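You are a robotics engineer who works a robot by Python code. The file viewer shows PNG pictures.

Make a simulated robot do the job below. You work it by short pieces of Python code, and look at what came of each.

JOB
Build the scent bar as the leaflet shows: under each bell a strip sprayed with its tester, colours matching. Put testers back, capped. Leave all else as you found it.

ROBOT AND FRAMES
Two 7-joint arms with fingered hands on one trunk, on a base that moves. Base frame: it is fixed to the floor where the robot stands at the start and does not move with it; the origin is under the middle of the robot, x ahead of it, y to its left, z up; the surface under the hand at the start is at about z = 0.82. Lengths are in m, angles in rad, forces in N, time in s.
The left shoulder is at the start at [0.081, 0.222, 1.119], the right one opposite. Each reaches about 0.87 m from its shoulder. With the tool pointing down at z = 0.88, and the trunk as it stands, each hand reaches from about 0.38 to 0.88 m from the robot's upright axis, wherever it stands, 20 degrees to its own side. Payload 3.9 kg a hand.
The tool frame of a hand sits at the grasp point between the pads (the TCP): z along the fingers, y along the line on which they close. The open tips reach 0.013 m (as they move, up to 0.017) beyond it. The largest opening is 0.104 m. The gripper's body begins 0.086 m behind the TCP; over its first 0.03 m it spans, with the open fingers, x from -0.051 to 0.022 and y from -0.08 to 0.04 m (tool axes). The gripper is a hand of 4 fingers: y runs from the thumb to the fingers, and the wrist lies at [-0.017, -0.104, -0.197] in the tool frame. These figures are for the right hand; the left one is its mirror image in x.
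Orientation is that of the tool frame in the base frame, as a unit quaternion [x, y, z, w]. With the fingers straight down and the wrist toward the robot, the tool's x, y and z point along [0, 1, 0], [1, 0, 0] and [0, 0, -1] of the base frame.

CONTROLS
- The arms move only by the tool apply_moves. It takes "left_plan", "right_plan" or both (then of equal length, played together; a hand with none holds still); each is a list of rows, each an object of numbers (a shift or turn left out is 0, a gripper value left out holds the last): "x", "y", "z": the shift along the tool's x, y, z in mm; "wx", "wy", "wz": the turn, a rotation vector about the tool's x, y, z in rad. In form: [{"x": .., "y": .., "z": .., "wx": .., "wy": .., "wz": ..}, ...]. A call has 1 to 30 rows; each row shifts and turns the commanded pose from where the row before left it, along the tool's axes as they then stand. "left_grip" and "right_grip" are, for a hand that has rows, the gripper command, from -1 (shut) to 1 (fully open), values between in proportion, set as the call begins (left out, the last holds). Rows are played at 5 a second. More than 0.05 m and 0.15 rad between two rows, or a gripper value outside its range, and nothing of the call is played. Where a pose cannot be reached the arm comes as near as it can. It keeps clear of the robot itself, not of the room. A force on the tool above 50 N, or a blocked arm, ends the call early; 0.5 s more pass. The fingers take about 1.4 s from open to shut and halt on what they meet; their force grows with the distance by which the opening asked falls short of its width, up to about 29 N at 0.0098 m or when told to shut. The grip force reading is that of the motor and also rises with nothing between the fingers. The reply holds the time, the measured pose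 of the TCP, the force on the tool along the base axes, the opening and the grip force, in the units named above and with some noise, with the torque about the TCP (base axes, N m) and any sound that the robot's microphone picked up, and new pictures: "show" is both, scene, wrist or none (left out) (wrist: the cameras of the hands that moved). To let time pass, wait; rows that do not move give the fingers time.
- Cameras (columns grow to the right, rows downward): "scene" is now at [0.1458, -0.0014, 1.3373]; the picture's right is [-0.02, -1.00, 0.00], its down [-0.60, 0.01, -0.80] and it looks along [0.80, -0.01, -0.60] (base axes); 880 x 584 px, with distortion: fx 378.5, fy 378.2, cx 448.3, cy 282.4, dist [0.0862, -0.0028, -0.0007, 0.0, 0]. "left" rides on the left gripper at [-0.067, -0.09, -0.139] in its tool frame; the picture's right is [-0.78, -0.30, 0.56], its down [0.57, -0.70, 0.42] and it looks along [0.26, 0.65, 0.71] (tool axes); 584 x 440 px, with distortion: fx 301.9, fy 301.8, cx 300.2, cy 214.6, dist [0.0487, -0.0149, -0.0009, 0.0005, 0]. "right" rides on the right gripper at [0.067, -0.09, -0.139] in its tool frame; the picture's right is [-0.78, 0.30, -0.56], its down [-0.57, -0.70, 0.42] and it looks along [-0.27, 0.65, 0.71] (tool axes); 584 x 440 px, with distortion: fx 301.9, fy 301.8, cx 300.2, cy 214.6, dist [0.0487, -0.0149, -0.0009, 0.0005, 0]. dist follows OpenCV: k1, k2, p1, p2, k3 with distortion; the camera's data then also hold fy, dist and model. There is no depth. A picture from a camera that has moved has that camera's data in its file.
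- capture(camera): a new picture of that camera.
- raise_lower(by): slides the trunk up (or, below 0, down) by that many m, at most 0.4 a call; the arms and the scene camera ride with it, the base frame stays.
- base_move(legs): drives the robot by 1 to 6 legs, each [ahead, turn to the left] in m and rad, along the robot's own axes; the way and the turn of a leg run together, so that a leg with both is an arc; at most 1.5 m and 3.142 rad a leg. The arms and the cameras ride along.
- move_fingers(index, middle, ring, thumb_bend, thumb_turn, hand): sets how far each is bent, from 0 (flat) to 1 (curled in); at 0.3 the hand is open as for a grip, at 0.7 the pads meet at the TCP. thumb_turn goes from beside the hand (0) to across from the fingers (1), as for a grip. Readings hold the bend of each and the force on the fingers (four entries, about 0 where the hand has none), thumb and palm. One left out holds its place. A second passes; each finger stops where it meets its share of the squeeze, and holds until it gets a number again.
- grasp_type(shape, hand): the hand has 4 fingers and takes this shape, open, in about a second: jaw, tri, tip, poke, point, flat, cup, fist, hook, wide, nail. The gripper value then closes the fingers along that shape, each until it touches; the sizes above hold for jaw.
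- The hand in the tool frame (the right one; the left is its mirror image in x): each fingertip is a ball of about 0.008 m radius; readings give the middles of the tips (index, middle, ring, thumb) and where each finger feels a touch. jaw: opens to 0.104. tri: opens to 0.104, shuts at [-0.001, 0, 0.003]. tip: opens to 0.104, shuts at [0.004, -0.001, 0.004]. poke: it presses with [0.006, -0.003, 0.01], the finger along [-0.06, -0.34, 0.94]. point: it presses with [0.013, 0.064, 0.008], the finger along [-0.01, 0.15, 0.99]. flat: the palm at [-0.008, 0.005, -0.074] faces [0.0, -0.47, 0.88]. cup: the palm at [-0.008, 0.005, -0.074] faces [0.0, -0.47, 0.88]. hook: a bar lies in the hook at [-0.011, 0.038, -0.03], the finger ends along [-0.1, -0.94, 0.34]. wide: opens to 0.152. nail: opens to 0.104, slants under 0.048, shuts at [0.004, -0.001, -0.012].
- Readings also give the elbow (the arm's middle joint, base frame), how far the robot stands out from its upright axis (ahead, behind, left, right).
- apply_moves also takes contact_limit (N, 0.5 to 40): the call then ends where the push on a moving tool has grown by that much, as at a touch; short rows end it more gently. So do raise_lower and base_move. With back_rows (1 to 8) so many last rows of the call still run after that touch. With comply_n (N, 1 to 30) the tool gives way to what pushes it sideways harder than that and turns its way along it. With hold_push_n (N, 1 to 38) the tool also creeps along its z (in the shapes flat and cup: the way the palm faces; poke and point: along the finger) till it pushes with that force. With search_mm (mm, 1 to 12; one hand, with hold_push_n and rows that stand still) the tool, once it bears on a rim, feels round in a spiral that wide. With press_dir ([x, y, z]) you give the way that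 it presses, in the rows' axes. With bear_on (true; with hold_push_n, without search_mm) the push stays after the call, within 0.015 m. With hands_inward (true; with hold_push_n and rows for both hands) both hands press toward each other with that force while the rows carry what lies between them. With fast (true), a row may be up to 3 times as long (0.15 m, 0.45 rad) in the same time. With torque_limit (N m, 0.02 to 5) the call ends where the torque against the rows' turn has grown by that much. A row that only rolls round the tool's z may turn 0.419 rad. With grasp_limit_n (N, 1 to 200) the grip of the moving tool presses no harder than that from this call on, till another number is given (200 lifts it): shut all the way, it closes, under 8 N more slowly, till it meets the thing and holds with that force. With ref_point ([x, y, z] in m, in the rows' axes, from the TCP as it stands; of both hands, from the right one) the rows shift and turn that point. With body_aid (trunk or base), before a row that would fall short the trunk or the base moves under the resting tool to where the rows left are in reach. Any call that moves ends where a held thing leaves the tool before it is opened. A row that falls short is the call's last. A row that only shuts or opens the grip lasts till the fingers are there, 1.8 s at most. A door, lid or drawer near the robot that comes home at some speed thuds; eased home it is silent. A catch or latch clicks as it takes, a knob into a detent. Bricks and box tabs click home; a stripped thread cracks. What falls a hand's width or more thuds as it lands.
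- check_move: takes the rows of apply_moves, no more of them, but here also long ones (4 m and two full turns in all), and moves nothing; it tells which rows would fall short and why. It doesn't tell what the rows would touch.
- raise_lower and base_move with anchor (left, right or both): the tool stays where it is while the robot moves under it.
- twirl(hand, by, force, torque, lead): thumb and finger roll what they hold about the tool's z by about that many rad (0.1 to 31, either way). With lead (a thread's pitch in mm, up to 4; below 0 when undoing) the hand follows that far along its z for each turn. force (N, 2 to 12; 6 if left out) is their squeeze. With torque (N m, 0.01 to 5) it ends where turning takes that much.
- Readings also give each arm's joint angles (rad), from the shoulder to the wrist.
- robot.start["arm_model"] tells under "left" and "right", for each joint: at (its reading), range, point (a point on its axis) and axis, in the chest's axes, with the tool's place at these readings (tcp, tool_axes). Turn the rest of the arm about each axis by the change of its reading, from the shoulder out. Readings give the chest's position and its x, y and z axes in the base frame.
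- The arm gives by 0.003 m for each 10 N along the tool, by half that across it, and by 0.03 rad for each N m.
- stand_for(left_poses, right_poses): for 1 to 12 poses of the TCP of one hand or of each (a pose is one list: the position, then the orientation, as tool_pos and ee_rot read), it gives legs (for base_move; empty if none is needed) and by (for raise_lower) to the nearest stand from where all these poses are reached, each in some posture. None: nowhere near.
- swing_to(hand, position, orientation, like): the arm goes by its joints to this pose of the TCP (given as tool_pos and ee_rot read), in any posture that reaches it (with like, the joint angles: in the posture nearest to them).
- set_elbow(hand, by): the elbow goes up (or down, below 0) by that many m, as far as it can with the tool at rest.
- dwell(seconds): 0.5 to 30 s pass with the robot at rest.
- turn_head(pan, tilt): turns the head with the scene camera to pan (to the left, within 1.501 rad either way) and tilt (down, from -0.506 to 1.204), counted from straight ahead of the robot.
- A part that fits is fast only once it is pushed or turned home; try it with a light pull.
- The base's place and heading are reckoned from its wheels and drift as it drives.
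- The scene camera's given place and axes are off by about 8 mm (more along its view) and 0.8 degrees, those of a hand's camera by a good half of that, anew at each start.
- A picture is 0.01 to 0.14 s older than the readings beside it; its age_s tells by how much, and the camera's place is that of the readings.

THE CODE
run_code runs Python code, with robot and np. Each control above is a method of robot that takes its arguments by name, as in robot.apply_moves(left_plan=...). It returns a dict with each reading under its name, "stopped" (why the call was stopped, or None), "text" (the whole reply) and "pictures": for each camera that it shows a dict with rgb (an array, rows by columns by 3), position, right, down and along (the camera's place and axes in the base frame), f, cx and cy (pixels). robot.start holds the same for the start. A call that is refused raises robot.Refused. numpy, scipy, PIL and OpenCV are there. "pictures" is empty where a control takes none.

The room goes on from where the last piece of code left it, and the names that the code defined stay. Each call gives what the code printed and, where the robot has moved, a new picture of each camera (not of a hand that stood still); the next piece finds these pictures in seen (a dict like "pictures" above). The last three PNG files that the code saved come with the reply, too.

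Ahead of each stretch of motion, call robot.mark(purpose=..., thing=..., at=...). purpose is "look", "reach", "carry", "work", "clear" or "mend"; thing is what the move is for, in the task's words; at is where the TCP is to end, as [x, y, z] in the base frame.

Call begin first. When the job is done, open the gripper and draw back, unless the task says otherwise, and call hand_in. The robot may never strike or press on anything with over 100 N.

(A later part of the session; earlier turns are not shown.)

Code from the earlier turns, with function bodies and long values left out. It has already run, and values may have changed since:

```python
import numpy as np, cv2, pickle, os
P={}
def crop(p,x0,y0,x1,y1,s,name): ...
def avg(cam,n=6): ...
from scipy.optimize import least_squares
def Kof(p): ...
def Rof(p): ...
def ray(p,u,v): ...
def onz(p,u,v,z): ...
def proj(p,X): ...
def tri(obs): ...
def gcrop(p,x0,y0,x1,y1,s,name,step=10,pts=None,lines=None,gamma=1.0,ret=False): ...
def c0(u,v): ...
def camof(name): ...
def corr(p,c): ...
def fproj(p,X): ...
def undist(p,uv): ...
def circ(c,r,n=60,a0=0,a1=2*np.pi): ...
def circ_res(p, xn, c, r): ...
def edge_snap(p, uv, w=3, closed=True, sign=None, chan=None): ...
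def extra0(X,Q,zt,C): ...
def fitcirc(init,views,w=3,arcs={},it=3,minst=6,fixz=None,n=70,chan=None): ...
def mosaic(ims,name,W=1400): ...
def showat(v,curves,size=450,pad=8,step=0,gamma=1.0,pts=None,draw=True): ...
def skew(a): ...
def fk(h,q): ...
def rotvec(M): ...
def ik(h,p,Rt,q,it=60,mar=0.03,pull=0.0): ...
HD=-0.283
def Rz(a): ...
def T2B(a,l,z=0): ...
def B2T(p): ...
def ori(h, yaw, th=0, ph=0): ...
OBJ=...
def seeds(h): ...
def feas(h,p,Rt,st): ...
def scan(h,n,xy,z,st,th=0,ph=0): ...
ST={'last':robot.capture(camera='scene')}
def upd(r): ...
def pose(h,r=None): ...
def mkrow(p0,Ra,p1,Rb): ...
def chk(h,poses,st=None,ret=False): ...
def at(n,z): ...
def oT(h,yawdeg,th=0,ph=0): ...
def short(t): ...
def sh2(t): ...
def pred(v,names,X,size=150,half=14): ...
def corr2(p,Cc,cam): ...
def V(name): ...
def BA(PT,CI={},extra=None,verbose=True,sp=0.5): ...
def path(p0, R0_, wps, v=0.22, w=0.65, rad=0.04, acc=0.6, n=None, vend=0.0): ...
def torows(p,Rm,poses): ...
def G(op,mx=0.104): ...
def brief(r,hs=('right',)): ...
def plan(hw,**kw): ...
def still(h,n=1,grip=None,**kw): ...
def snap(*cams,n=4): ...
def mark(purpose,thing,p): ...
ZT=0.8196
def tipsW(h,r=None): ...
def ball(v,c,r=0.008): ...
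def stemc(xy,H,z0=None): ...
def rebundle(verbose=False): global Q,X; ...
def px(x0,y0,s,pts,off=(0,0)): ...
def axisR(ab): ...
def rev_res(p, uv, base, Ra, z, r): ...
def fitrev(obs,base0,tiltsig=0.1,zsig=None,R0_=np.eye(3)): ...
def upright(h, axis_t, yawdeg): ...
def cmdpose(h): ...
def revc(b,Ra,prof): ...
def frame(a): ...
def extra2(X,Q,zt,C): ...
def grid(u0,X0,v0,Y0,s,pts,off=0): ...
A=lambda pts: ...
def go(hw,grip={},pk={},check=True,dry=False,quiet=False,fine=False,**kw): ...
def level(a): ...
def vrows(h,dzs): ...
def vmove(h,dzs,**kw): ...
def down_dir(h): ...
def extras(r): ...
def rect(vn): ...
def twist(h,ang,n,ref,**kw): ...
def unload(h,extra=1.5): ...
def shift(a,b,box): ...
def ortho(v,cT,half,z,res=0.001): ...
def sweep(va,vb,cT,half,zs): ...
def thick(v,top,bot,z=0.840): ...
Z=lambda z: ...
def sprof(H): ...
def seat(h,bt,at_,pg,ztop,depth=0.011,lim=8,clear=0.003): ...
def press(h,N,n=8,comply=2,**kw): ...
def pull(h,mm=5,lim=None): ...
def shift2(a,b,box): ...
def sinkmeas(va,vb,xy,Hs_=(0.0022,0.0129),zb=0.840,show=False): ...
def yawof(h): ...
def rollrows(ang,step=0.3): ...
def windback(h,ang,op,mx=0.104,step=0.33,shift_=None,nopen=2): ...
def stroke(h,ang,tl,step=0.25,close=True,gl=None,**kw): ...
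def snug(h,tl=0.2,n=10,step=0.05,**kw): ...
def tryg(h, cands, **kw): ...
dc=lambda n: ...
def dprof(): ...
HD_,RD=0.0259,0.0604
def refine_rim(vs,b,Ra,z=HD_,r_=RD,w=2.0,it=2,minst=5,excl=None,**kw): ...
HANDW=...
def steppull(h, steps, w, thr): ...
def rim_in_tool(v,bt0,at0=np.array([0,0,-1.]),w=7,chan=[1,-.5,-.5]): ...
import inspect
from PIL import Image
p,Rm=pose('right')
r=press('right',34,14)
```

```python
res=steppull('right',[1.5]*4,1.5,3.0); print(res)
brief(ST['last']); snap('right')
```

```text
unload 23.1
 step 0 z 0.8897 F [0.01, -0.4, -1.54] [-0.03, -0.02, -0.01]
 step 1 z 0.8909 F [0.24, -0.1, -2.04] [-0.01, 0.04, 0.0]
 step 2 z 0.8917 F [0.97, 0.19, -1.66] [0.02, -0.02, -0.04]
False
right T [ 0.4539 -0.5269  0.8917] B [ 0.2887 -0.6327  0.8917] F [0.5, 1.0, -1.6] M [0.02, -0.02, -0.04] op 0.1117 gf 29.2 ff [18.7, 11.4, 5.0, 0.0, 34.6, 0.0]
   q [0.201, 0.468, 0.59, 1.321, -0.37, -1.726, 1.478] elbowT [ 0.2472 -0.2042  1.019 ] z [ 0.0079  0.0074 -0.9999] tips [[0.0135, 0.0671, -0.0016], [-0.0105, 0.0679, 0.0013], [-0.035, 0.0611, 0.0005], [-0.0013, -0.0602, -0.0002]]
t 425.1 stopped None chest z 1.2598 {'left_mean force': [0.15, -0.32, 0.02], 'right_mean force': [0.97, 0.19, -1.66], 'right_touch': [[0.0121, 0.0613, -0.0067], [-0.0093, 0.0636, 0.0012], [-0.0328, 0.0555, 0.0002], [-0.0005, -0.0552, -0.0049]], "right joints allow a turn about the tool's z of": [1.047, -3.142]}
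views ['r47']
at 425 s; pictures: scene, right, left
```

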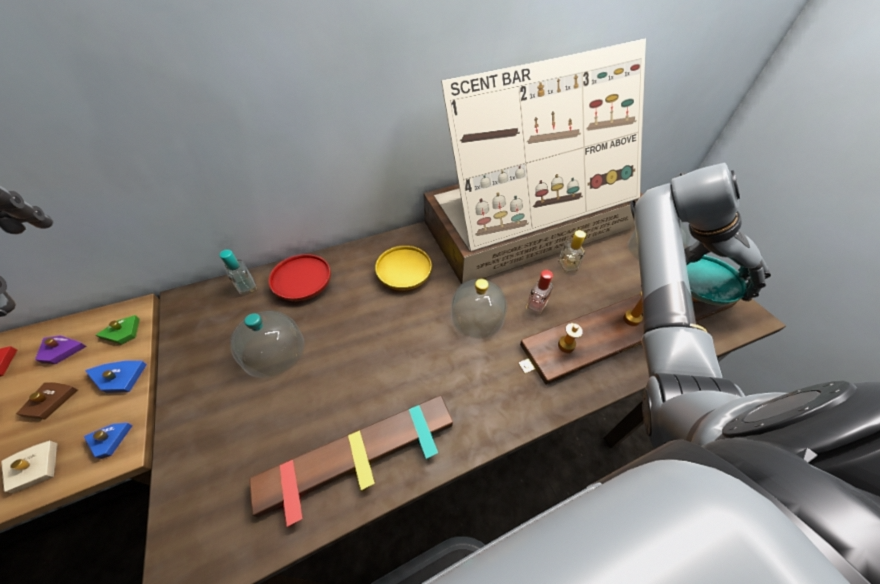

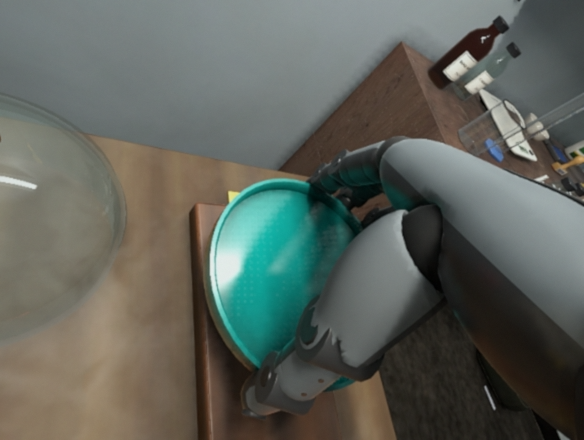

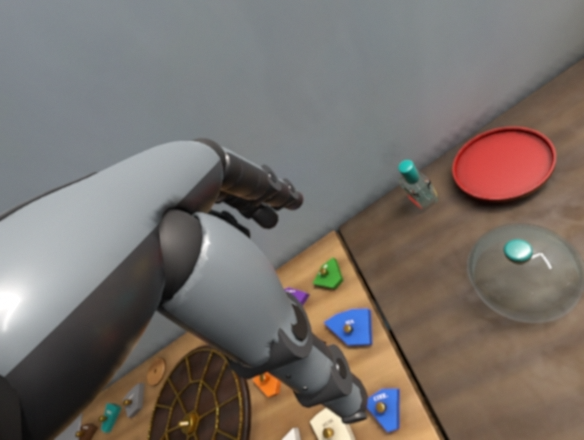

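```python
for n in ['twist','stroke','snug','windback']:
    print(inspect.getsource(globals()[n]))
for k in P:
    if k[0]=='r' and 'state' in P[k]:
        s=P[k]['state']; p,Rm=pose('right',s)
        print(k,s['t'],p,s['right_ft_force'],s['right_shape'],s['right_opening'],round(np.degrees(np.arctan2(Rm[1,1],Rm[0,1])-HD),1))
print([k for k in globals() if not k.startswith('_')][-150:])
```

```text
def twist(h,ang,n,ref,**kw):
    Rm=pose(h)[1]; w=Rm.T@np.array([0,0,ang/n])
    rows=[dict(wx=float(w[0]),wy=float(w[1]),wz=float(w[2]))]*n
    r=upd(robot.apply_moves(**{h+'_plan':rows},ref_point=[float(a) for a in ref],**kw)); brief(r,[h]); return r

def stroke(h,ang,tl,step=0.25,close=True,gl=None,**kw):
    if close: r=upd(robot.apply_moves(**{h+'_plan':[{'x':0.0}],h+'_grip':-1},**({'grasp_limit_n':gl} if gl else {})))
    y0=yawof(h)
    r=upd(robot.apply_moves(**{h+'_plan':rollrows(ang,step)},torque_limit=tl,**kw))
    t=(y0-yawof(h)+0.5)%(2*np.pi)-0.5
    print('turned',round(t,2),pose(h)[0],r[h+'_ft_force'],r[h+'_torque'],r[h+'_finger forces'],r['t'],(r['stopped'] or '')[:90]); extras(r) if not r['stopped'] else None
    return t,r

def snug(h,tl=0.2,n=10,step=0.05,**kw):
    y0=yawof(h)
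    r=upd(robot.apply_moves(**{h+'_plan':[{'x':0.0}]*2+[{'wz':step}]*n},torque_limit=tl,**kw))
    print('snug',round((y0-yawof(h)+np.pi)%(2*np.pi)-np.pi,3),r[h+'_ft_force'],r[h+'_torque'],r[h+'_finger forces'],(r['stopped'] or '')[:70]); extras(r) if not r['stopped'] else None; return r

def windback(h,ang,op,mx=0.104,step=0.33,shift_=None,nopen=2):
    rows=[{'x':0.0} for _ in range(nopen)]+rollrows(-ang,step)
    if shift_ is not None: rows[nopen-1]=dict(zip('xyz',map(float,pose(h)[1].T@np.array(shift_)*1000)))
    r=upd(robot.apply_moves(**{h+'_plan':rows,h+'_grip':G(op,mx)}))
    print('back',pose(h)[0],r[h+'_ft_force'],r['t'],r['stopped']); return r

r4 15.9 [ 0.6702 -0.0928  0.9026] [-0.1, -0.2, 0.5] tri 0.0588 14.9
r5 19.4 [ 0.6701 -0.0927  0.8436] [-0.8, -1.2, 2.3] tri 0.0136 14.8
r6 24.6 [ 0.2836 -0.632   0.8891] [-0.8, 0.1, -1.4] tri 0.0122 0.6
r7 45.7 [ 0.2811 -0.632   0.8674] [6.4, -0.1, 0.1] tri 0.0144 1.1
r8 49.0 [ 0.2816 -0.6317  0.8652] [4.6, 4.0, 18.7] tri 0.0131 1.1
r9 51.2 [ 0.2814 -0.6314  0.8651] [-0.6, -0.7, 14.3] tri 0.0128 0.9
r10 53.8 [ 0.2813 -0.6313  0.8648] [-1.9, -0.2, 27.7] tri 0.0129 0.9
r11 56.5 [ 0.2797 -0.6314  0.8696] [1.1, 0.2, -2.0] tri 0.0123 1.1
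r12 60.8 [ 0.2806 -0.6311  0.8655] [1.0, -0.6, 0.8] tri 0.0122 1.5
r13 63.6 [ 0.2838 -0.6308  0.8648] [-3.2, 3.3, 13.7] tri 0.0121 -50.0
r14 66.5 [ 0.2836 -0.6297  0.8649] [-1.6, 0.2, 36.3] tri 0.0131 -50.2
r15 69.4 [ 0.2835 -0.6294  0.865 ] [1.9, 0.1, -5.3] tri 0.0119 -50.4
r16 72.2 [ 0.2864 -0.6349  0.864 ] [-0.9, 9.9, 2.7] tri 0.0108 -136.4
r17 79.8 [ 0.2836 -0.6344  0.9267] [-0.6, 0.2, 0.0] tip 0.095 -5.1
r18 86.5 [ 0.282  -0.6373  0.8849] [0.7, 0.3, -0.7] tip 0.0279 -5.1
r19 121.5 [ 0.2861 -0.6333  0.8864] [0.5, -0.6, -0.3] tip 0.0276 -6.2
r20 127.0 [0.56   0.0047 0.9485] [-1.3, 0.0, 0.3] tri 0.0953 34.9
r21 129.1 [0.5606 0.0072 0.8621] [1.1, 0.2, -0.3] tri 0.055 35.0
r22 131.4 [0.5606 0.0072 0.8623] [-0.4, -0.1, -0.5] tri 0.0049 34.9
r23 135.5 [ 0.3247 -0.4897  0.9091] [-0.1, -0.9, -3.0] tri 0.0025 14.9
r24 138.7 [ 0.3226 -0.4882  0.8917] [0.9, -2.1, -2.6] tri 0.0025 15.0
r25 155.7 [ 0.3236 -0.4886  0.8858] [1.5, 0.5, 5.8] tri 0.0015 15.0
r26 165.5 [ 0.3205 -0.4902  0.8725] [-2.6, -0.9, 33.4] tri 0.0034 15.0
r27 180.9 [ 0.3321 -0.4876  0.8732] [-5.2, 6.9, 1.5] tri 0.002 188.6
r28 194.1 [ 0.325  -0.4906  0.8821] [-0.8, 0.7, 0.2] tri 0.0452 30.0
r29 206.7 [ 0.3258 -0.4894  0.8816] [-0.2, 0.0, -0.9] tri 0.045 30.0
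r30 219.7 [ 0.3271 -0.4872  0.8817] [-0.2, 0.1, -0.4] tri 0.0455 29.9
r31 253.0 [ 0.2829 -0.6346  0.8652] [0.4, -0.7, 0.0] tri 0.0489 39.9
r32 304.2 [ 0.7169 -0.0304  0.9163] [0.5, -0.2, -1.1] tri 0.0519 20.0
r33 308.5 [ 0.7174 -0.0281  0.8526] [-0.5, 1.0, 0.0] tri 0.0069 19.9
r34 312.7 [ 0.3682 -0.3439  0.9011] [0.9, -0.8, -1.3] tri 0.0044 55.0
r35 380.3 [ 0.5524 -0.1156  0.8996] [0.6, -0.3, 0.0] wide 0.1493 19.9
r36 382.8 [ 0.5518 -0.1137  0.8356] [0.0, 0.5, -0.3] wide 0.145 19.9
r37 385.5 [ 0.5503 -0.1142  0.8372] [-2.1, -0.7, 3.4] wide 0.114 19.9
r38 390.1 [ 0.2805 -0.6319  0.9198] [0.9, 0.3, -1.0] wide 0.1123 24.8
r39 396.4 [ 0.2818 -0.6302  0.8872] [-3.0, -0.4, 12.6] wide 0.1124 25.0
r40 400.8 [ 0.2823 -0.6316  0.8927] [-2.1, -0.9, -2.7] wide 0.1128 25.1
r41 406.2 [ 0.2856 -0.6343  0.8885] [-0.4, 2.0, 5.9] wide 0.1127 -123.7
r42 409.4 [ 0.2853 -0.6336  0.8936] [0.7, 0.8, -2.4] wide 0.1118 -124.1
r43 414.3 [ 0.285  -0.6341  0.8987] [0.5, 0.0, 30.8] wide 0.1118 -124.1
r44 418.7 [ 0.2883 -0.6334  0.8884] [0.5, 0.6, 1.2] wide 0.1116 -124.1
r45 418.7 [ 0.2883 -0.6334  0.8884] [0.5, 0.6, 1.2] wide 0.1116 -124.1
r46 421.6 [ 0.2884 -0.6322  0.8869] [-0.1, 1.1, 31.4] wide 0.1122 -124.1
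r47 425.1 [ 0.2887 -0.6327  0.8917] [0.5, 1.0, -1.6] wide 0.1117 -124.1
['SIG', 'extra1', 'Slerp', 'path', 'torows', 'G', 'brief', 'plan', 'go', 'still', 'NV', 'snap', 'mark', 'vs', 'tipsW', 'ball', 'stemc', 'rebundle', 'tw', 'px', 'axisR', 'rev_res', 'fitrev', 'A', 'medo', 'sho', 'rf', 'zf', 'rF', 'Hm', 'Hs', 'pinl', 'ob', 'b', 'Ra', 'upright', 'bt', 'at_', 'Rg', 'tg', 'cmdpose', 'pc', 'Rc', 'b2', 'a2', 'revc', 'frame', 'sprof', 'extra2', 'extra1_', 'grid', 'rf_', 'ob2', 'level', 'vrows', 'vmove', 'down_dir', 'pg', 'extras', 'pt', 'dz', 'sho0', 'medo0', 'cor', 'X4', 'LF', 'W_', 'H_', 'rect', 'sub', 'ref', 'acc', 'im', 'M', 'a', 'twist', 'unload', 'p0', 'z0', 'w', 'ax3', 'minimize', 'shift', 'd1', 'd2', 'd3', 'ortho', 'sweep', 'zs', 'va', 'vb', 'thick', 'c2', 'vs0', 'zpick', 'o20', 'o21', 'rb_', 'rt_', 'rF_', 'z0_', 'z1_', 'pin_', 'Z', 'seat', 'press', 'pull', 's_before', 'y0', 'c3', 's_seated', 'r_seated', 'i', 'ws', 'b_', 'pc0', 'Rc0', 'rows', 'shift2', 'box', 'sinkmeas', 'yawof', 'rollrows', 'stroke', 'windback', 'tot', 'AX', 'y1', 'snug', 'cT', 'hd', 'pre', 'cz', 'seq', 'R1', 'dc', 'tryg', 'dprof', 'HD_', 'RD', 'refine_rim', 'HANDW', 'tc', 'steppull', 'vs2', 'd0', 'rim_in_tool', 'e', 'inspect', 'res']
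at 425 s; pictures: none, as the robot has not moved
```

```python
print([k for k in P])
snap('scene','left')
v=V('s48')
gcrop(P['s48'],140,190,460,340,4,'a.png',20)
gcrop(P['l48'],320,40,584,300,4,'b.png',20)
```

```text
['s0', 'r0', 'l0', 's1', 's2', 'r2', 'l2', 's3', 'r3', 'l3', 's4', 'r4', 'r5', 's6', 'r6', 's7', 'r7', 's8', 'r8', 's9', 'r9', 's10', 'r10', 's11', 'r11', 's12', 'r12', 's13', 'r13', 'r14', 'r15', 's16', 'r16', 's17', 'r17', 'r18', 's19', 'r19', 's20', 'r20', 'r21', 'r22', 's22', 'r23', 's23', 'r24', 's24', 'r25', 's25', 'r26', 's26', 'r27', 's27', 'sb', 'r28', 's28', 'r29', 's29', 'r30', 's30', 'r31', 's32', 'r32', 'r33', 'r34', 's34', 's35', 'r35', 'r36', 'r37', 'r38', 's38', 'r39', 's39', 'r40', 's40', 'r41', 's41', 'r42', 's42', 'r43', 's43', 'r44', 's45', 'r45', 'r46', 'r47']
views ['s48', 'l48']
at 425 s; pictures: a.png, b.png
```

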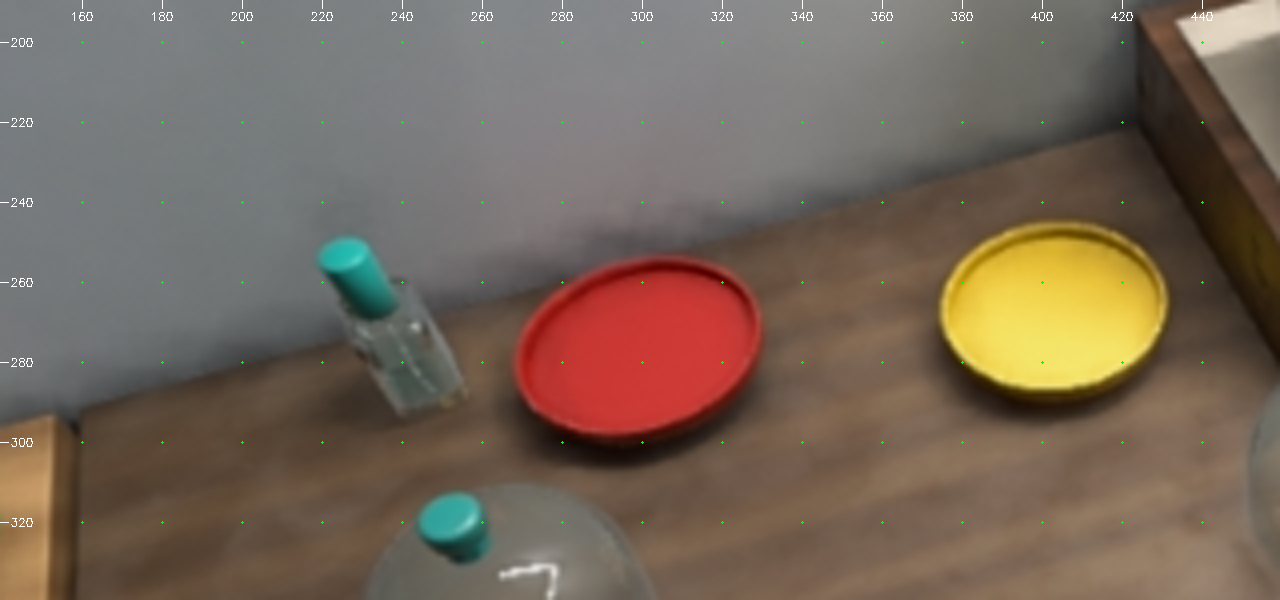

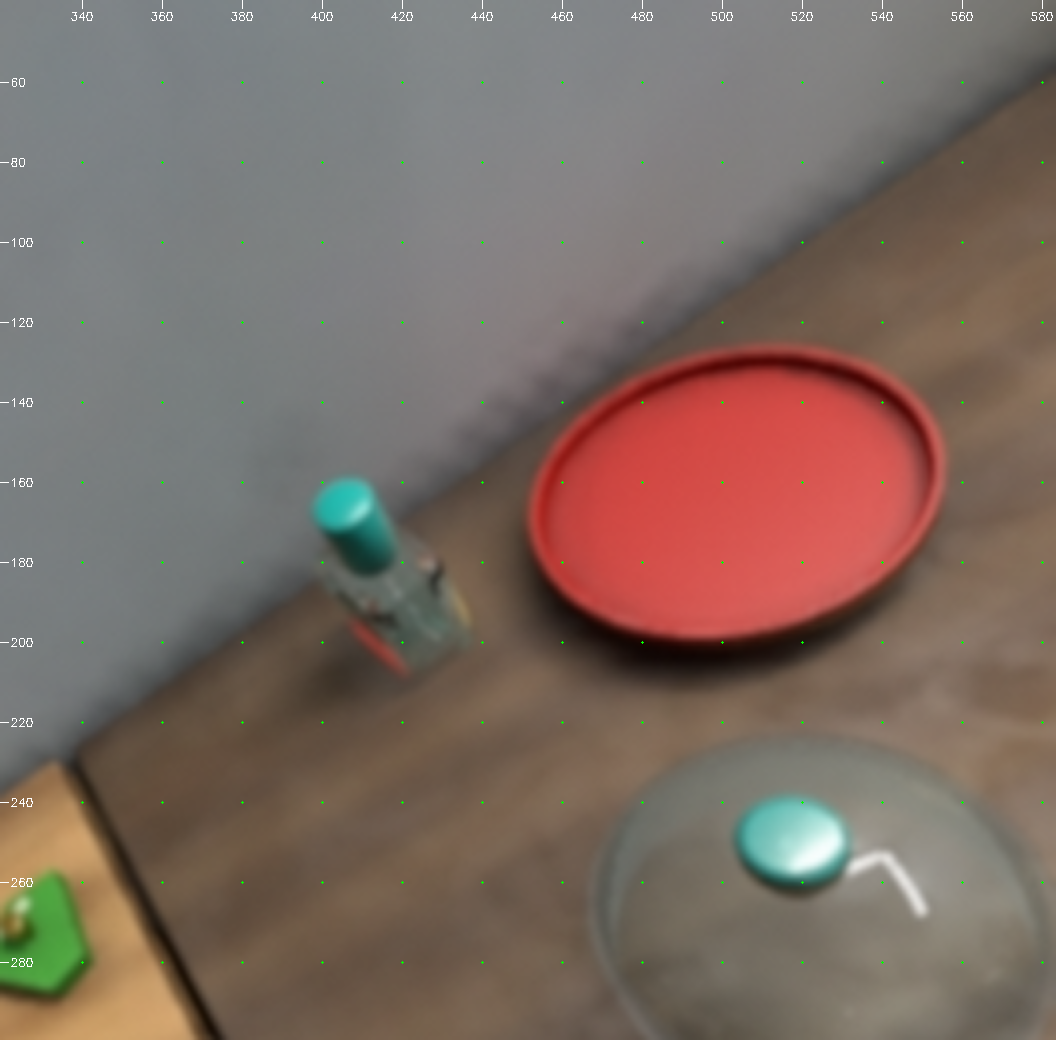

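```python
v=V('s48')
for u,w in [(162,291.5),(200,281),(260,265),(340,243.5),(380,232.5),(420,222)]:
    print(B2T(onz(v,u,w,ZT)))
v=V('l48')
for u,w in [(341,228),(380,199),(440,155),(520,97),(570,63)]:
    print(B2T(onz(v,u,w,ZT)))
for n in OBJ: print(n,B2T(at(n,0)))
for yaw in [-40,-30,-20,-10,0,10,20,40,60,70]:
    print(yaw,chk('right',[(T2B(0.6,-0.1,1.0),oT('right',20)),(at('dishR',0.90),oT('right',yaw)),(at('dishR',0.836),oT('right',yaw))])[:150])
for yaw in [-120,-100,-80,-60,-40,-20]:
    print('L',yaw,chk('left',[(at('dishR',0.90),oT('left',yaw)),(at('dishR',0.836),oT('left',yaw))])[:100],'|',chk('left',[(T2B(0.6,0,1.0),oT('left',yaw)),(at('peg1',0.96),oT('left',yaw)),(at('peg1',0.91),oT('left',yaw))])[:150])
```

```text
[0.8932 0.4454 0.8196]
[0.8949 0.379  0.8196]
[0.8955 0.2639 0.8196]
[0.8957 0.0891 0.8196]
[ 0.8959 -0.0081  0.8196]
[ 0.8939 -0.1112  0.8196]
[0.8875 0.4444 0.8196]
[0.892  0.3543 0.8196]
[0.8973 0.2301 0.8196]
[0.9025 0.088  0.8196]
[0.9018 0.0127 0.8196]
tall [0.5361 0.1615 0.    ]
med [0.6954 0.1712 0.    ]
short [0.6718 0.0974 0.    ]
dishT [0.5626 0.0422 0.    ]
dishY [ 0.7528 -0.0185  0.    ]
dishR [0.8099 0.1885 0.    ]
bellT [0.6688 0.2681 0.    ]
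bellY [ 0.585  -0.1169  0.    ]
bellR [ 0.5917 -0.5738  0.    ]
botT [0.8447 0.2954 0.    ]
botR [ 0.562  -0.2426  0.    ]
botY [ 0.6276 -0.3655  0.    ]
peg1 [ 0.4497 -0.2308  0.    ]
peg2 [ 0.4492 -0.3809  0.    ]
peg3 [ 0.4485 -0.5311  0.    ]
-40 right hand would fall short: row 3 (row 3: the arm is stretched; short by 0.048 m and 0.0 rad; the last pose is in reach with the trunk moved by -0.05
-30 right hand would fall short: row 3 (row 3: the arm is stretched; short by 0.007 m and 0.0 rad; another posture of the arm reaches the last pose; with 
-20 every row is in reach
-10 every row is in reach
0 every row is in reach
10 every row is in reach
20 every row is in reach
40 every row is in reach
60 right hand would fall short: row 3 (row 3: the arm is stretched; short by 0.02 m and 0.0 rad; the last pose is in reach with the trunk moved by -0.05 
70 right hand would fall short: row 2, 3 (row 2: the arm is stretched; short by 0.003 m and 0.0 rad; the last pose is in reach with the trunk moved by -0
L -120 left hand would fall short: row 1, 2 (row 1: the arm is stretched; short by 0.07 m and 0.384 rad; no | left hand would fall short: row 2, 3 (row 2: the arm would meet the robot's body; short by 0.055 m and 0.0 rad; no clear posture reaches the last pose
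L -100 left hand would fall short: row 1, 2 (row 1: the arm is stretched; short by 0.045 m and 0.209 rad; n | left hand would fall short: row 2, 3 (row 2: the arm would meet the robot's body; short by 0.012 m and 0.0 rad; the last pose is in reach with the tru
L -80 left hand would fall short: row 1, 2 (row 1: the arm is stretched; short by 0.016 m and 0.052 rad; t | left hand would fall short: row 3 (row 3: the arm would meet the robot's body; short by 0.034 m and 0.0 rad; the last pose is in reach with the trunk 
L -60 left hand would fall short: row 2 (row 2: the arm is stretched; short by 0.008 m and 0.0 rad; the la | left hand would fall short: row 2, 3 (row 2: the arm would meet the robot's body; short by 0.007 m and 0.0 rad; the last pose is in reach with the tru
L -40 every row is in reach | left hand would fall short: row 2, 3 (row 2: the arm would meet the robot's body; short by 0.03 m and 0.0 rad; no clear posture reaches the last pose 
L -20 every row is in reach | left hand would fall short: row 2, 3 (row 2: the arm would meet the robot's body; short by 0.065 m and 0.0 rad; no clear posture reaches the last pose
at 425 s; pictures: scene
```

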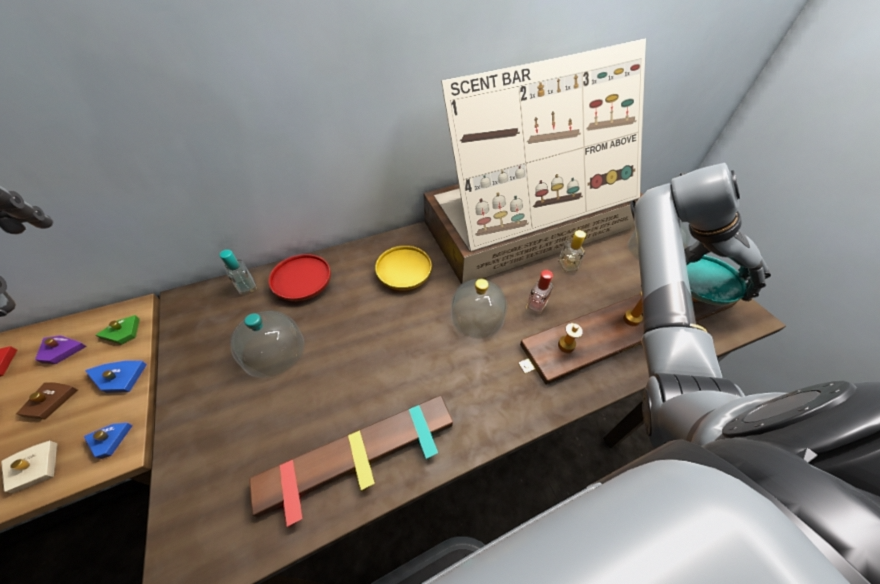

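```python
p,Rm=pose('right')
mark('carry','teal dish',p+[0,0,-0.0035])
r=vmove('right',[-1.5]*5,contact_limit=6)
for yaw,th in [(-30,0),(-30,4),(-35,4),(-35,6),(-40,6),(-40,8),(-45,8),(-45,10),(-50,12)]:
    print(yaw,th,chk('right',[(T2B(0.45,-0.5,1.0),oT('right',-90)),(T2B(0.6,-0.1,1.0),oT('right',-20)),(at('dishR',0.90),oT('right',yaw,th)),(at('dishR',0.836),oT('right',yaw,th))])[:150])
```

```text
right T [ 0.4537 -0.5275  0.8877] B [ 0.2884 -0.6332  0.8877] F [-1.0, -0.9, 1.0] M [-0.03, 0.0, -0.02] op 0.1117 gf 28.4 ff [19.2, 11.7, 5.4, 0.0, 34.9, 0.0]
   q [0.201, 0.464, 0.588, 1.314, -0.374, -1.716, 1.485] elbowT [ 0.2481 -0.2018  1.021 ] z [ 0.0088  0.0047 -0.9999] tips [[0.0135, 0.0671, -0.0016], [-0.0105, 0.0679, 0.0013], [-0.035, 0.0611, 0.0005], [-0.0014, -0.061, -0.0003]]
t 426.9 stopped stopped in row 5 (right hand): the force on the tool changed by as much as was asked; the commanded pose now lies on the row's line, as far along as the tool got chest z 1.2608 {'right_touch': [[0.0118, 0.0612, -0.0073], [-0.0094, 0.0636, 0.0007], [-0.033, 0.0565, 0.0003], [-0.0022, -0.0544, -0.0048]], "right joints allow a turn about the tool's z of": [1.047, -3.142], 'stopped in row 5 (right hand)': "the force on the tool changed by as much as was asked; the commanded pose now lies on the row's line, as far along as the tool got"}
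-30 0 right hand would fall short: row 4 (row 4: the arm is stretched; short by 0.007 m and 0.0 rad; another posture of the arm reaches the last pose; with 
-30 4 every row is in reach
-35 4 every row is in reach
-35 6 every row is in reach
-40 6 every row is in reach
-40 8 every row is in reach
-45 8 right hand would fall short: row 4 (row 4: the arm is stretched; short by 0.007 m and 0.0 rad; another posture of the arm reaches the last pose; with 
-45 10 every row is in reach
-50 12 every row is in reach
at 427 s; pictures: scene, right
```

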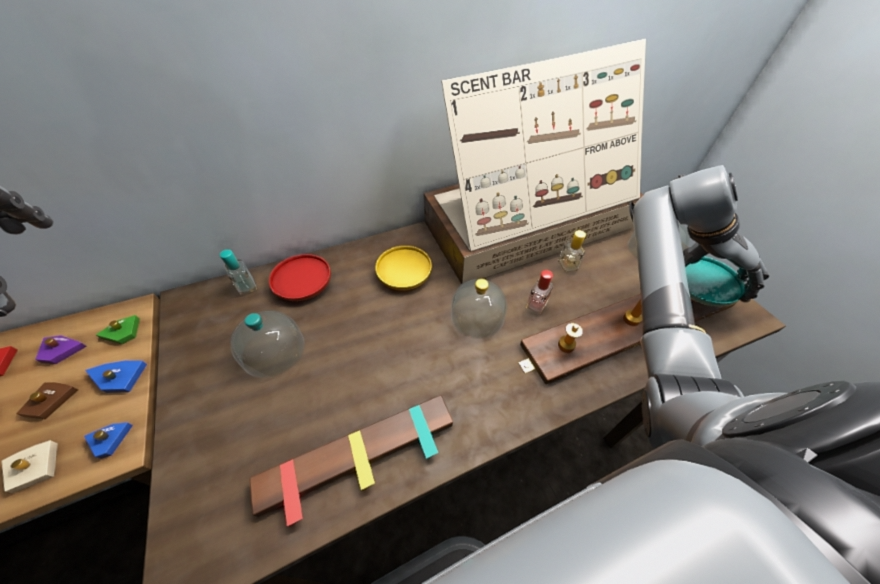

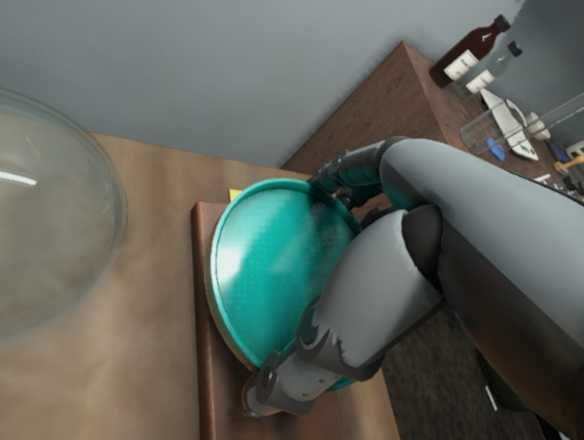

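```python
p,Rm=pose('right')
mark('clear','teal dish',p+[0,0,0.08])
r=still('right',3,grip=G(0.139,0.152))
Rr=oT('right',-40,6)
hov=T2B(0.803,0.1885,0.895)
mark('reach','red dish',hov)
w=[(p+[0,0,0.05],Rm),(T2B(0.48,-0.48,1.0),None),(T2B(0.57,-0.25,1.01),oT('right',-30)),(T2B(0.60,-0.02,1.0),oT('right',-25,3)),(T2B(0.78,0.17,0.97),Rr),(hov,Rr)]
w2=[(p+[0,0,0.05],Rm),(T2B(0.50,-0.48,1.0),None),(T2B(0.58,-0.3,1.01),oT('right',-20)),(T2B(0.60,-0.02,1.0),oT('right',0,3)),(T2B(0.78,0.17,0.97),Rr),(hov,Rr)]
r=tryg('right',[w,w2])
snap('scene','right')
```

```text
right T [ 0.4538 -0.5276  0.8873] B [ 0.2884 -0.6333  0.8873] F [-0.4, -0.5, 0.5] M [-0.01, -0.01, 0.0] op 0.1398 gf 0.1 ff [0.0, 0.0, 0.1, 0.0, 0.1, 0.0]
   q [0.201, 0.464, 0.588, 1.314, -0.372, -1.717, 1.484] elbowT [ 0.2481 -0.2018  1.021 ] z [ 0.0088  0.0047 -0.9999] tips [[0.0142, 0.0774, -0.0091], [-0.0114, 0.077, -0.0086], [-0.0367, 0.077, -0.0112], [-0.0002, -0.0784, -0.0093]]
t 428.6 stopped None chest z 1.2609 {'left_mean force': [-0.05, 0.09, -0.2], 'right_mean force': [0.03, 0.02, 0.25], "right joints allow a turn about the tool's z of": [1.047, -3.142]}
path 0
29 rows
right T [0.8043 0.1888 0.8939] B [ 0.825  -0.0433  0.8939] F [-0.4, -0.6, -0.8] M [-0.03, 0.0, -0.02] op 0.1398 gf 0.0 ff [0.0, 0.1, 0.0, 0.0, 0.0, 0.0]
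   q [1.068, -0.031, -0.965, 0.695, 0.22, -1.333, 1.712] elbowT [0.4221 0.0221 1.129 ] z [ 0.0843  0.0591 -0.9947] tips [[0.0142, 0.0774, -0.0091], [-0.0114, 0.077, -0.0086], [-0.0367, 0.077, -0.0112], [-0.0002, -0.0793, -0.0089]]
t 435.4 stopped None chest z 1.2603 {"right joints allow a turn about the tool's z of": [0.175, -1.92]}
views ['s49', 'r49']
at 435 s; pictures: scene, right
```

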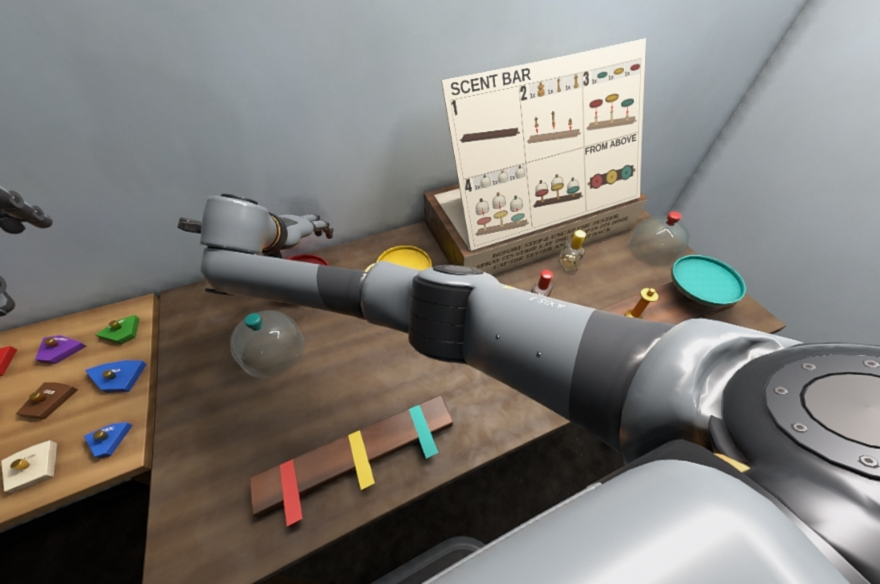

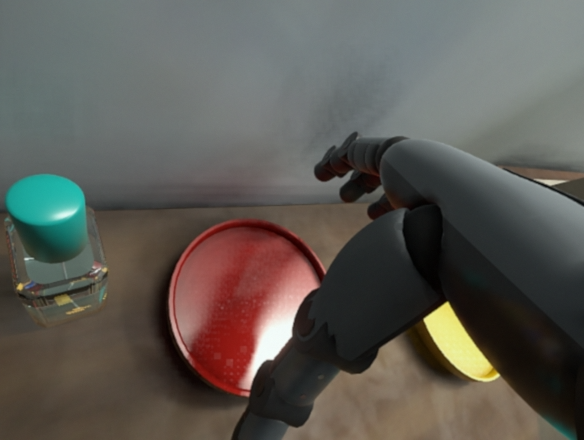

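```python
b0=at('dishR',ZT)
v='r49'
uv=fproj(V(v),b0+circ([0,0,HD_],RD,160))
ims=[showat(v,[b0+circ([0,0,HD_],RD,160)],700)]
ims.append(gcrop(P[v],0,160,130,340,4,None,20,ret=True))
mosaic(ims,'a.png')
print(B2T(onz(V(v),130,209,ZT)),B2T(onz(V(v),300,204,ZT)))
```

```text
[0.8921 0.2589 0.8196] [0.8917 0.1095 0.8196]
at 435 s; pictures: a.png
```

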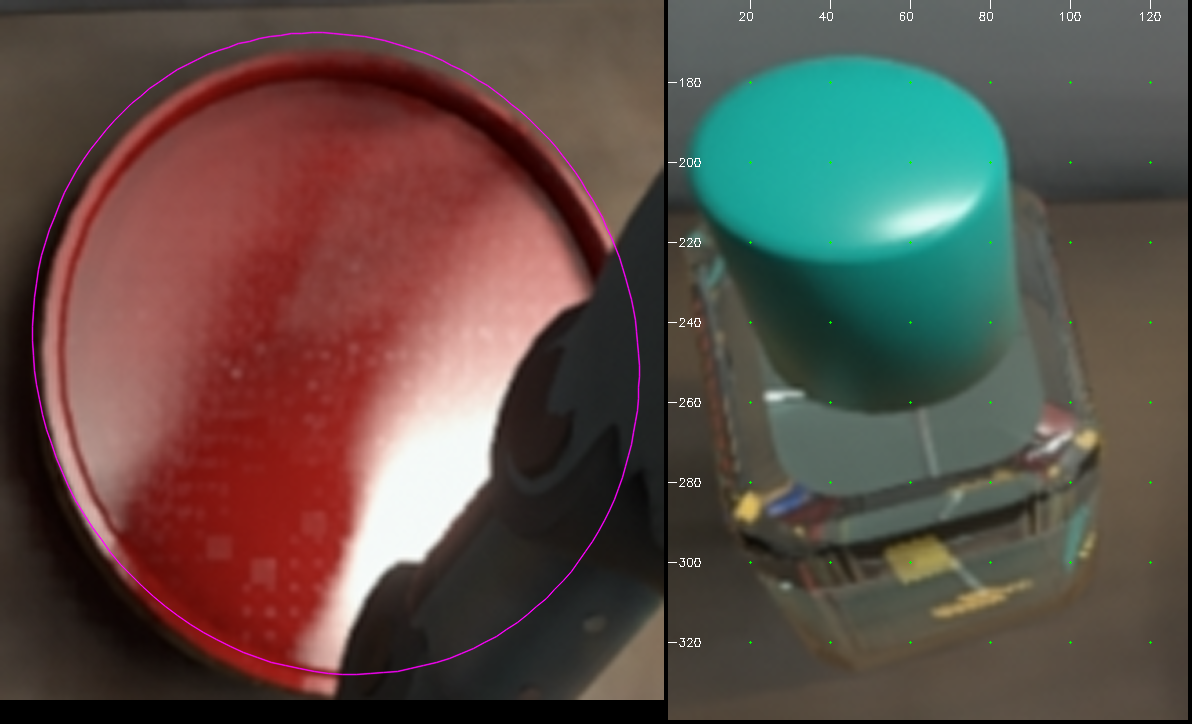

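```python
v='r49'; b=b0.copy()
for k,w_ in enumerate([8,3,2]):
    uv=fproj(V(v),b+circ([0,0,HD_],RD,160))
    e,st=edge_snap(P[v],uv,w_,chan=[1,-.5,-.5]) if k<2 else edge_snap(P[v],uv,w_)
    ok=(st>4)&~np.array([cv2.pointPolygonTest(HANDW,(float(a),float(c)),False)>=0 for a,c in e])
    X=np.array([onz(V(v),*q,ZT+HD_) for q in e[ok]])
    f=lambda c:np.linalg.norm(X[:,:2]-c[:2],axis=1)-c[2]
    c=least_squares(f,[*b[:2],RD],loss='cauchy',f_scale=0.0004).x
    c2=least_squares(lambda c:f([*c,RD]),b[:2],loss='cauchy',f_scale=0.0004).x
    b=np.r_[c2,ZT]; print(c,c2,B2T(b),ok.sum())
mosaic([showat(v,[b+circ([0,0,HD_],RD,160)],700,pts=e[ok])],'a.png')
```

```text
[ 0.8263 -0.045   0.0603] [ 0.8262 -0.045 ] [0.8059 0.1875 0.8196] 104
[ 0.8264 -0.045   0.0603] [ 0.8262 -0.045 ] [0.8059 0.1875 0.8196] 104
[ 0.8266 -0.0446  0.06  ] [ 0.8263 -0.045 ] [0.806  0.1875 0.8196] 77
at 435 s; pictures: a.png
```

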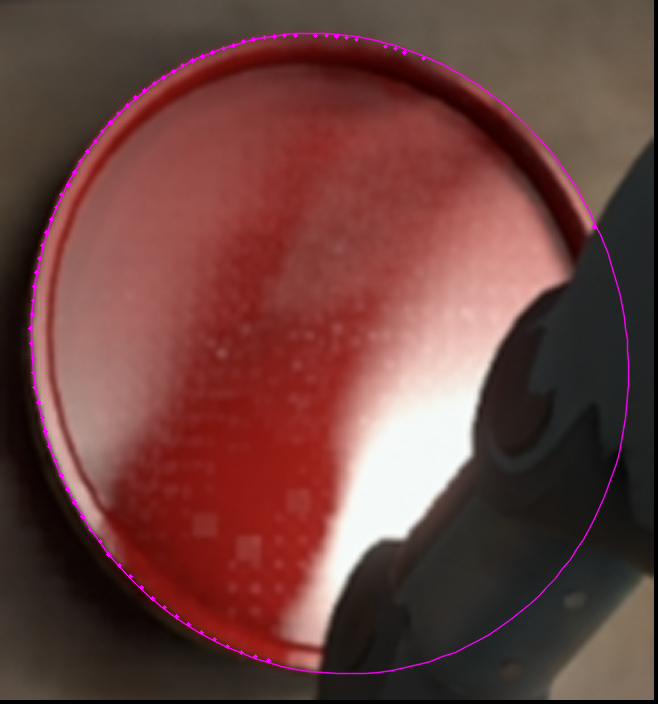

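```python
OBJ['dishR']=np.r_[b[:2],OBJ['dishR'][2:]] if len(OBJ['dishR'])>2 else b[:2]
tg=at('dishR',0.8362)+Rr@np.array([0.003,0,0]); tg[2]=0.8362
mark('reach','red dish',tg)
r=go({'right':[(tg+[0,0,0.03],Rr),(tg,Rr)]},pk=dict(v=0.07,rad=0.015),fine=True)
snap('right')
print(tipsW('right'),[np.linalg.norm(t[:2]-b[:2]) for t in tipsW('right')])
```

```text
5 rows
right T [0.8068 0.1881 0.8379] B [ 0.8272 -0.0447  0.8379] F [0.1, 0.0, -0.3] M [0.01, -0.04, -0.02] op 0.1398 gf 0.1 ff [0.1, 0.0, 0.0, 0.0, 0.1, 0.0]
   q [1.239, -0.152, -1.688, 0.33, 0.92, -1.033, 1.85] elbowT [0.4125 0.0667 1.1455] z [ 0.0874  0.0559 -0.9946] tips [[0.0142, 0.0774, -0.0091], [-0.0114, 0.077, -0.0086], [-0.0367, 0.077, -0.0112], [-0.0002, -0.0793, -0.0089]]
t 436.9 stopped None chest z 1.2613 {"right joints allow a turn about the tool's z of": [0.0, 0.0]}
views ['r50']
[[ 0.8813 -0.1016  0.8486]
 [ 0.86   -0.1154  0.8455]
 [ 0.8389 -0.1296  0.8454]
 [ 0.782   0.0205  0.8465]] [np.float64(0.078875715542672), np.float64(0.07802720212557163), np.float64(0.08549232440241482), np.float64(0.07909581464677592)]
at 437 s; pictures: scene, right
```

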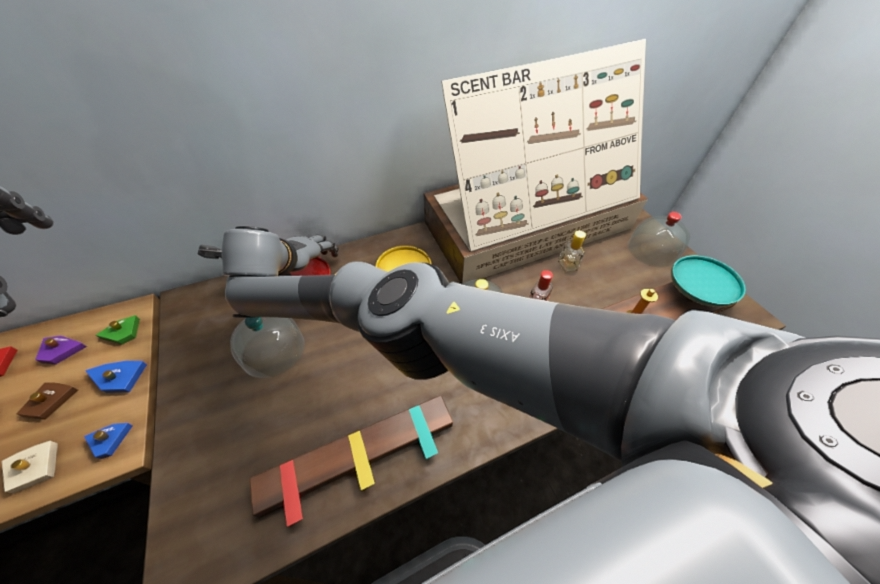

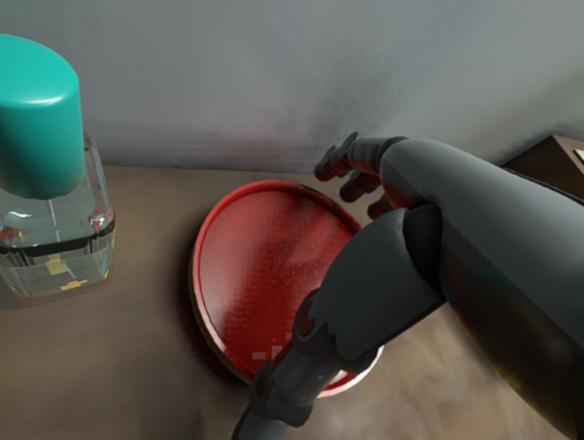

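```python
r=still('right',1,grip=-1,grasp_limit_n=20)
snap('right'); print(tipsW('right'))
```

```text
right T [0.8067 0.1889 0.8383] B [ 0.8273 -0.0439  0.8383] F [-1.1, 1.8, 1.7] M [0.02, 0.03, 0.0] op 0.1139 gf 20.1 ff [10.0, 3.8, 0.1, 0.0, 15.5, 0.0]
   q [1.241, -0.152, -1.693, 0.33, 0.927, -1.031, 1.85] elbowT [0.4125 0.0667 1.1455] z [ 0.088   0.054  -0.9947] tips [[0.0126, 0.0638, -0.0001], [-0.0106, 0.063, 0.0017], [-0.0347, 0.0568, 0.0003], [0.001, -0.0668, -0.0017]]
t 438.4 stopped None chest z 1.2612 {'left_mean force': [0.05, 0.11, 0.29], 'right_mean force': [0.04, -0.22, 0.41], 'right_touch': [[0.012, 0.0568, -0.0068], [-0.0094, 0.0584, 0.0018], None, [0.0011, -0.06, -0.0081]], "right joints allow a turn about the tool's z of": [0.0, 0.0]}
views ['r51']
[[ 0.8733 -0.0899  0.84  ]
 [ 0.8538 -0.102   0.8358]
 [ 0.8303 -0.1103  0.8347]
 [ 0.7907  0.012   0.8398]]
at 438 s; pictures: scene, right
```

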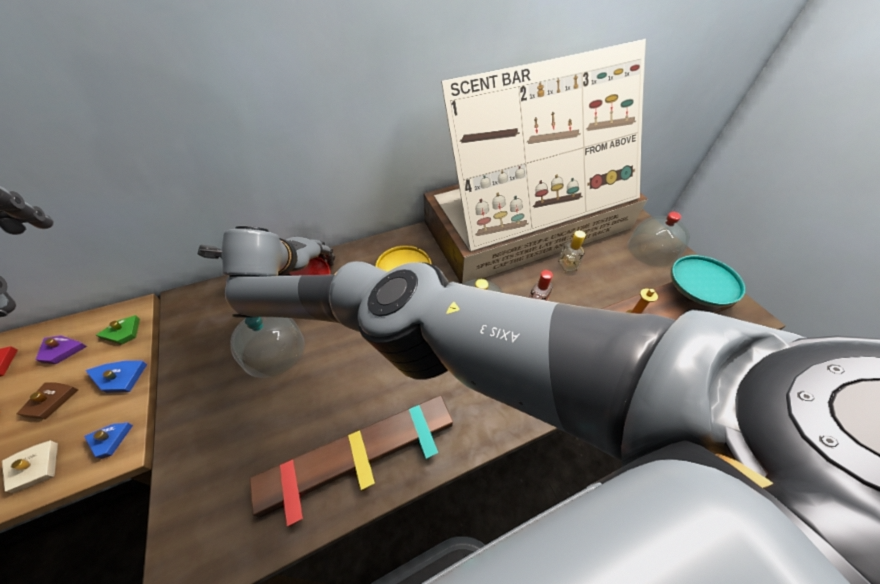

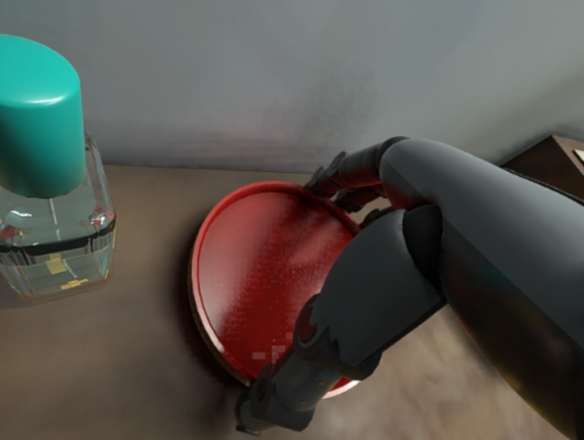

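```python
p,Rm=pose('right')
b,Ra,e=rim_in_tool('r51',Rm.T@(at('dishR',ZT)-p),Rm.T@np.array([0,0,1.]))
bt=Rm.T@(b-p); at_=Rm.T@np.array([0,0,1.]); print(b,bt,at_)
U=lambda y:upright('right',at_,y)
def hovp(y,z=0.9077+0.018): return at('peg1',z)-U(y)@bt
mark('carry','red dish',hovp(50))
cands=[[(p+[0,0,0.05],Rm),(T2B(0.76,0.15,0.96),U(-30)),(T2B(0.62,0.0,1.0),U(20)),(T2B(0.50,-0.18,0.995),U(y)),(hovp(y)+[0,0,0.025],U(y)),(hovp(y),U(y))] for y in (45,55,65)]
r=tryg('right',cands,grip={'right':-1},grasp_limit_n=200,pk=dict(v=0.18))
snap('scene','right')
```

```text
base [ 0.8276 -0.045   0.8171] axis [0.0074 0.0069 0.9999] rms px 2.41 sd [0.0002 0.0003 0.0005 0.0057 0.0139]
base [ 0.8281 -0.0443  0.8159] axis [-0.0299  0.003   0.9995] rms px 0.39 sd [0.0001 0.0002 0.0002 0.0058 0.0059]
base [ 0.8282 -0.0442  0.8158] axis [-0.0376  0.0014  0.9993] rms px 0.23 sd [0.0001 0.0002 0.0002 0.0049 0.0044]
r51 tool [-0.0018  0.0007  0.0225] [ 0.0728 -0.0179 -0.9972]
[ 0.8282 -0.0442  0.8158] [-0.0018  0.0007  0.0225] [ 0.1031  0.0043 -0.9947]
path 0
21 rows
right T [0.74   0.1309 0.966 ] B [ 0.7471 -0.0809  0.966 ] F [0.1, 0.1, 0.7] M [-0.02, 0.03, -0.04] op 0.0575 gf 0.1 ff [0.0, 0.1, 0.1, 0.0, 0.1, 0.1]
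   q [1.239, 0.705, -1.447, 1.682, 0.675, -1.319, 1.848] elbowT [ 0.4485 -0.1631  1.2168] z [ 0.0696  0.0761 -0.9947] tips [[0.01, 0.038, 0.0042], [-0.0108, 0.0371, 0.0037], [-0.0339, 0.0506, 0.0009], [0.0003, -0.0351, 0.0035]]
t 440.2 stopped stopped in row 7 (right hand): the held thing left the tool; the commanded pose is now the measured one chest z 1.2608 {"right joints allow a turn about the tool's z of": [1.571, -1.222], 'stopped in row 7 (right hand)': 'the held thing left the tool; the commanded pose is now the measured one'}
views ['s52', 'r52']
at 442 s; pictures: scene, right
```

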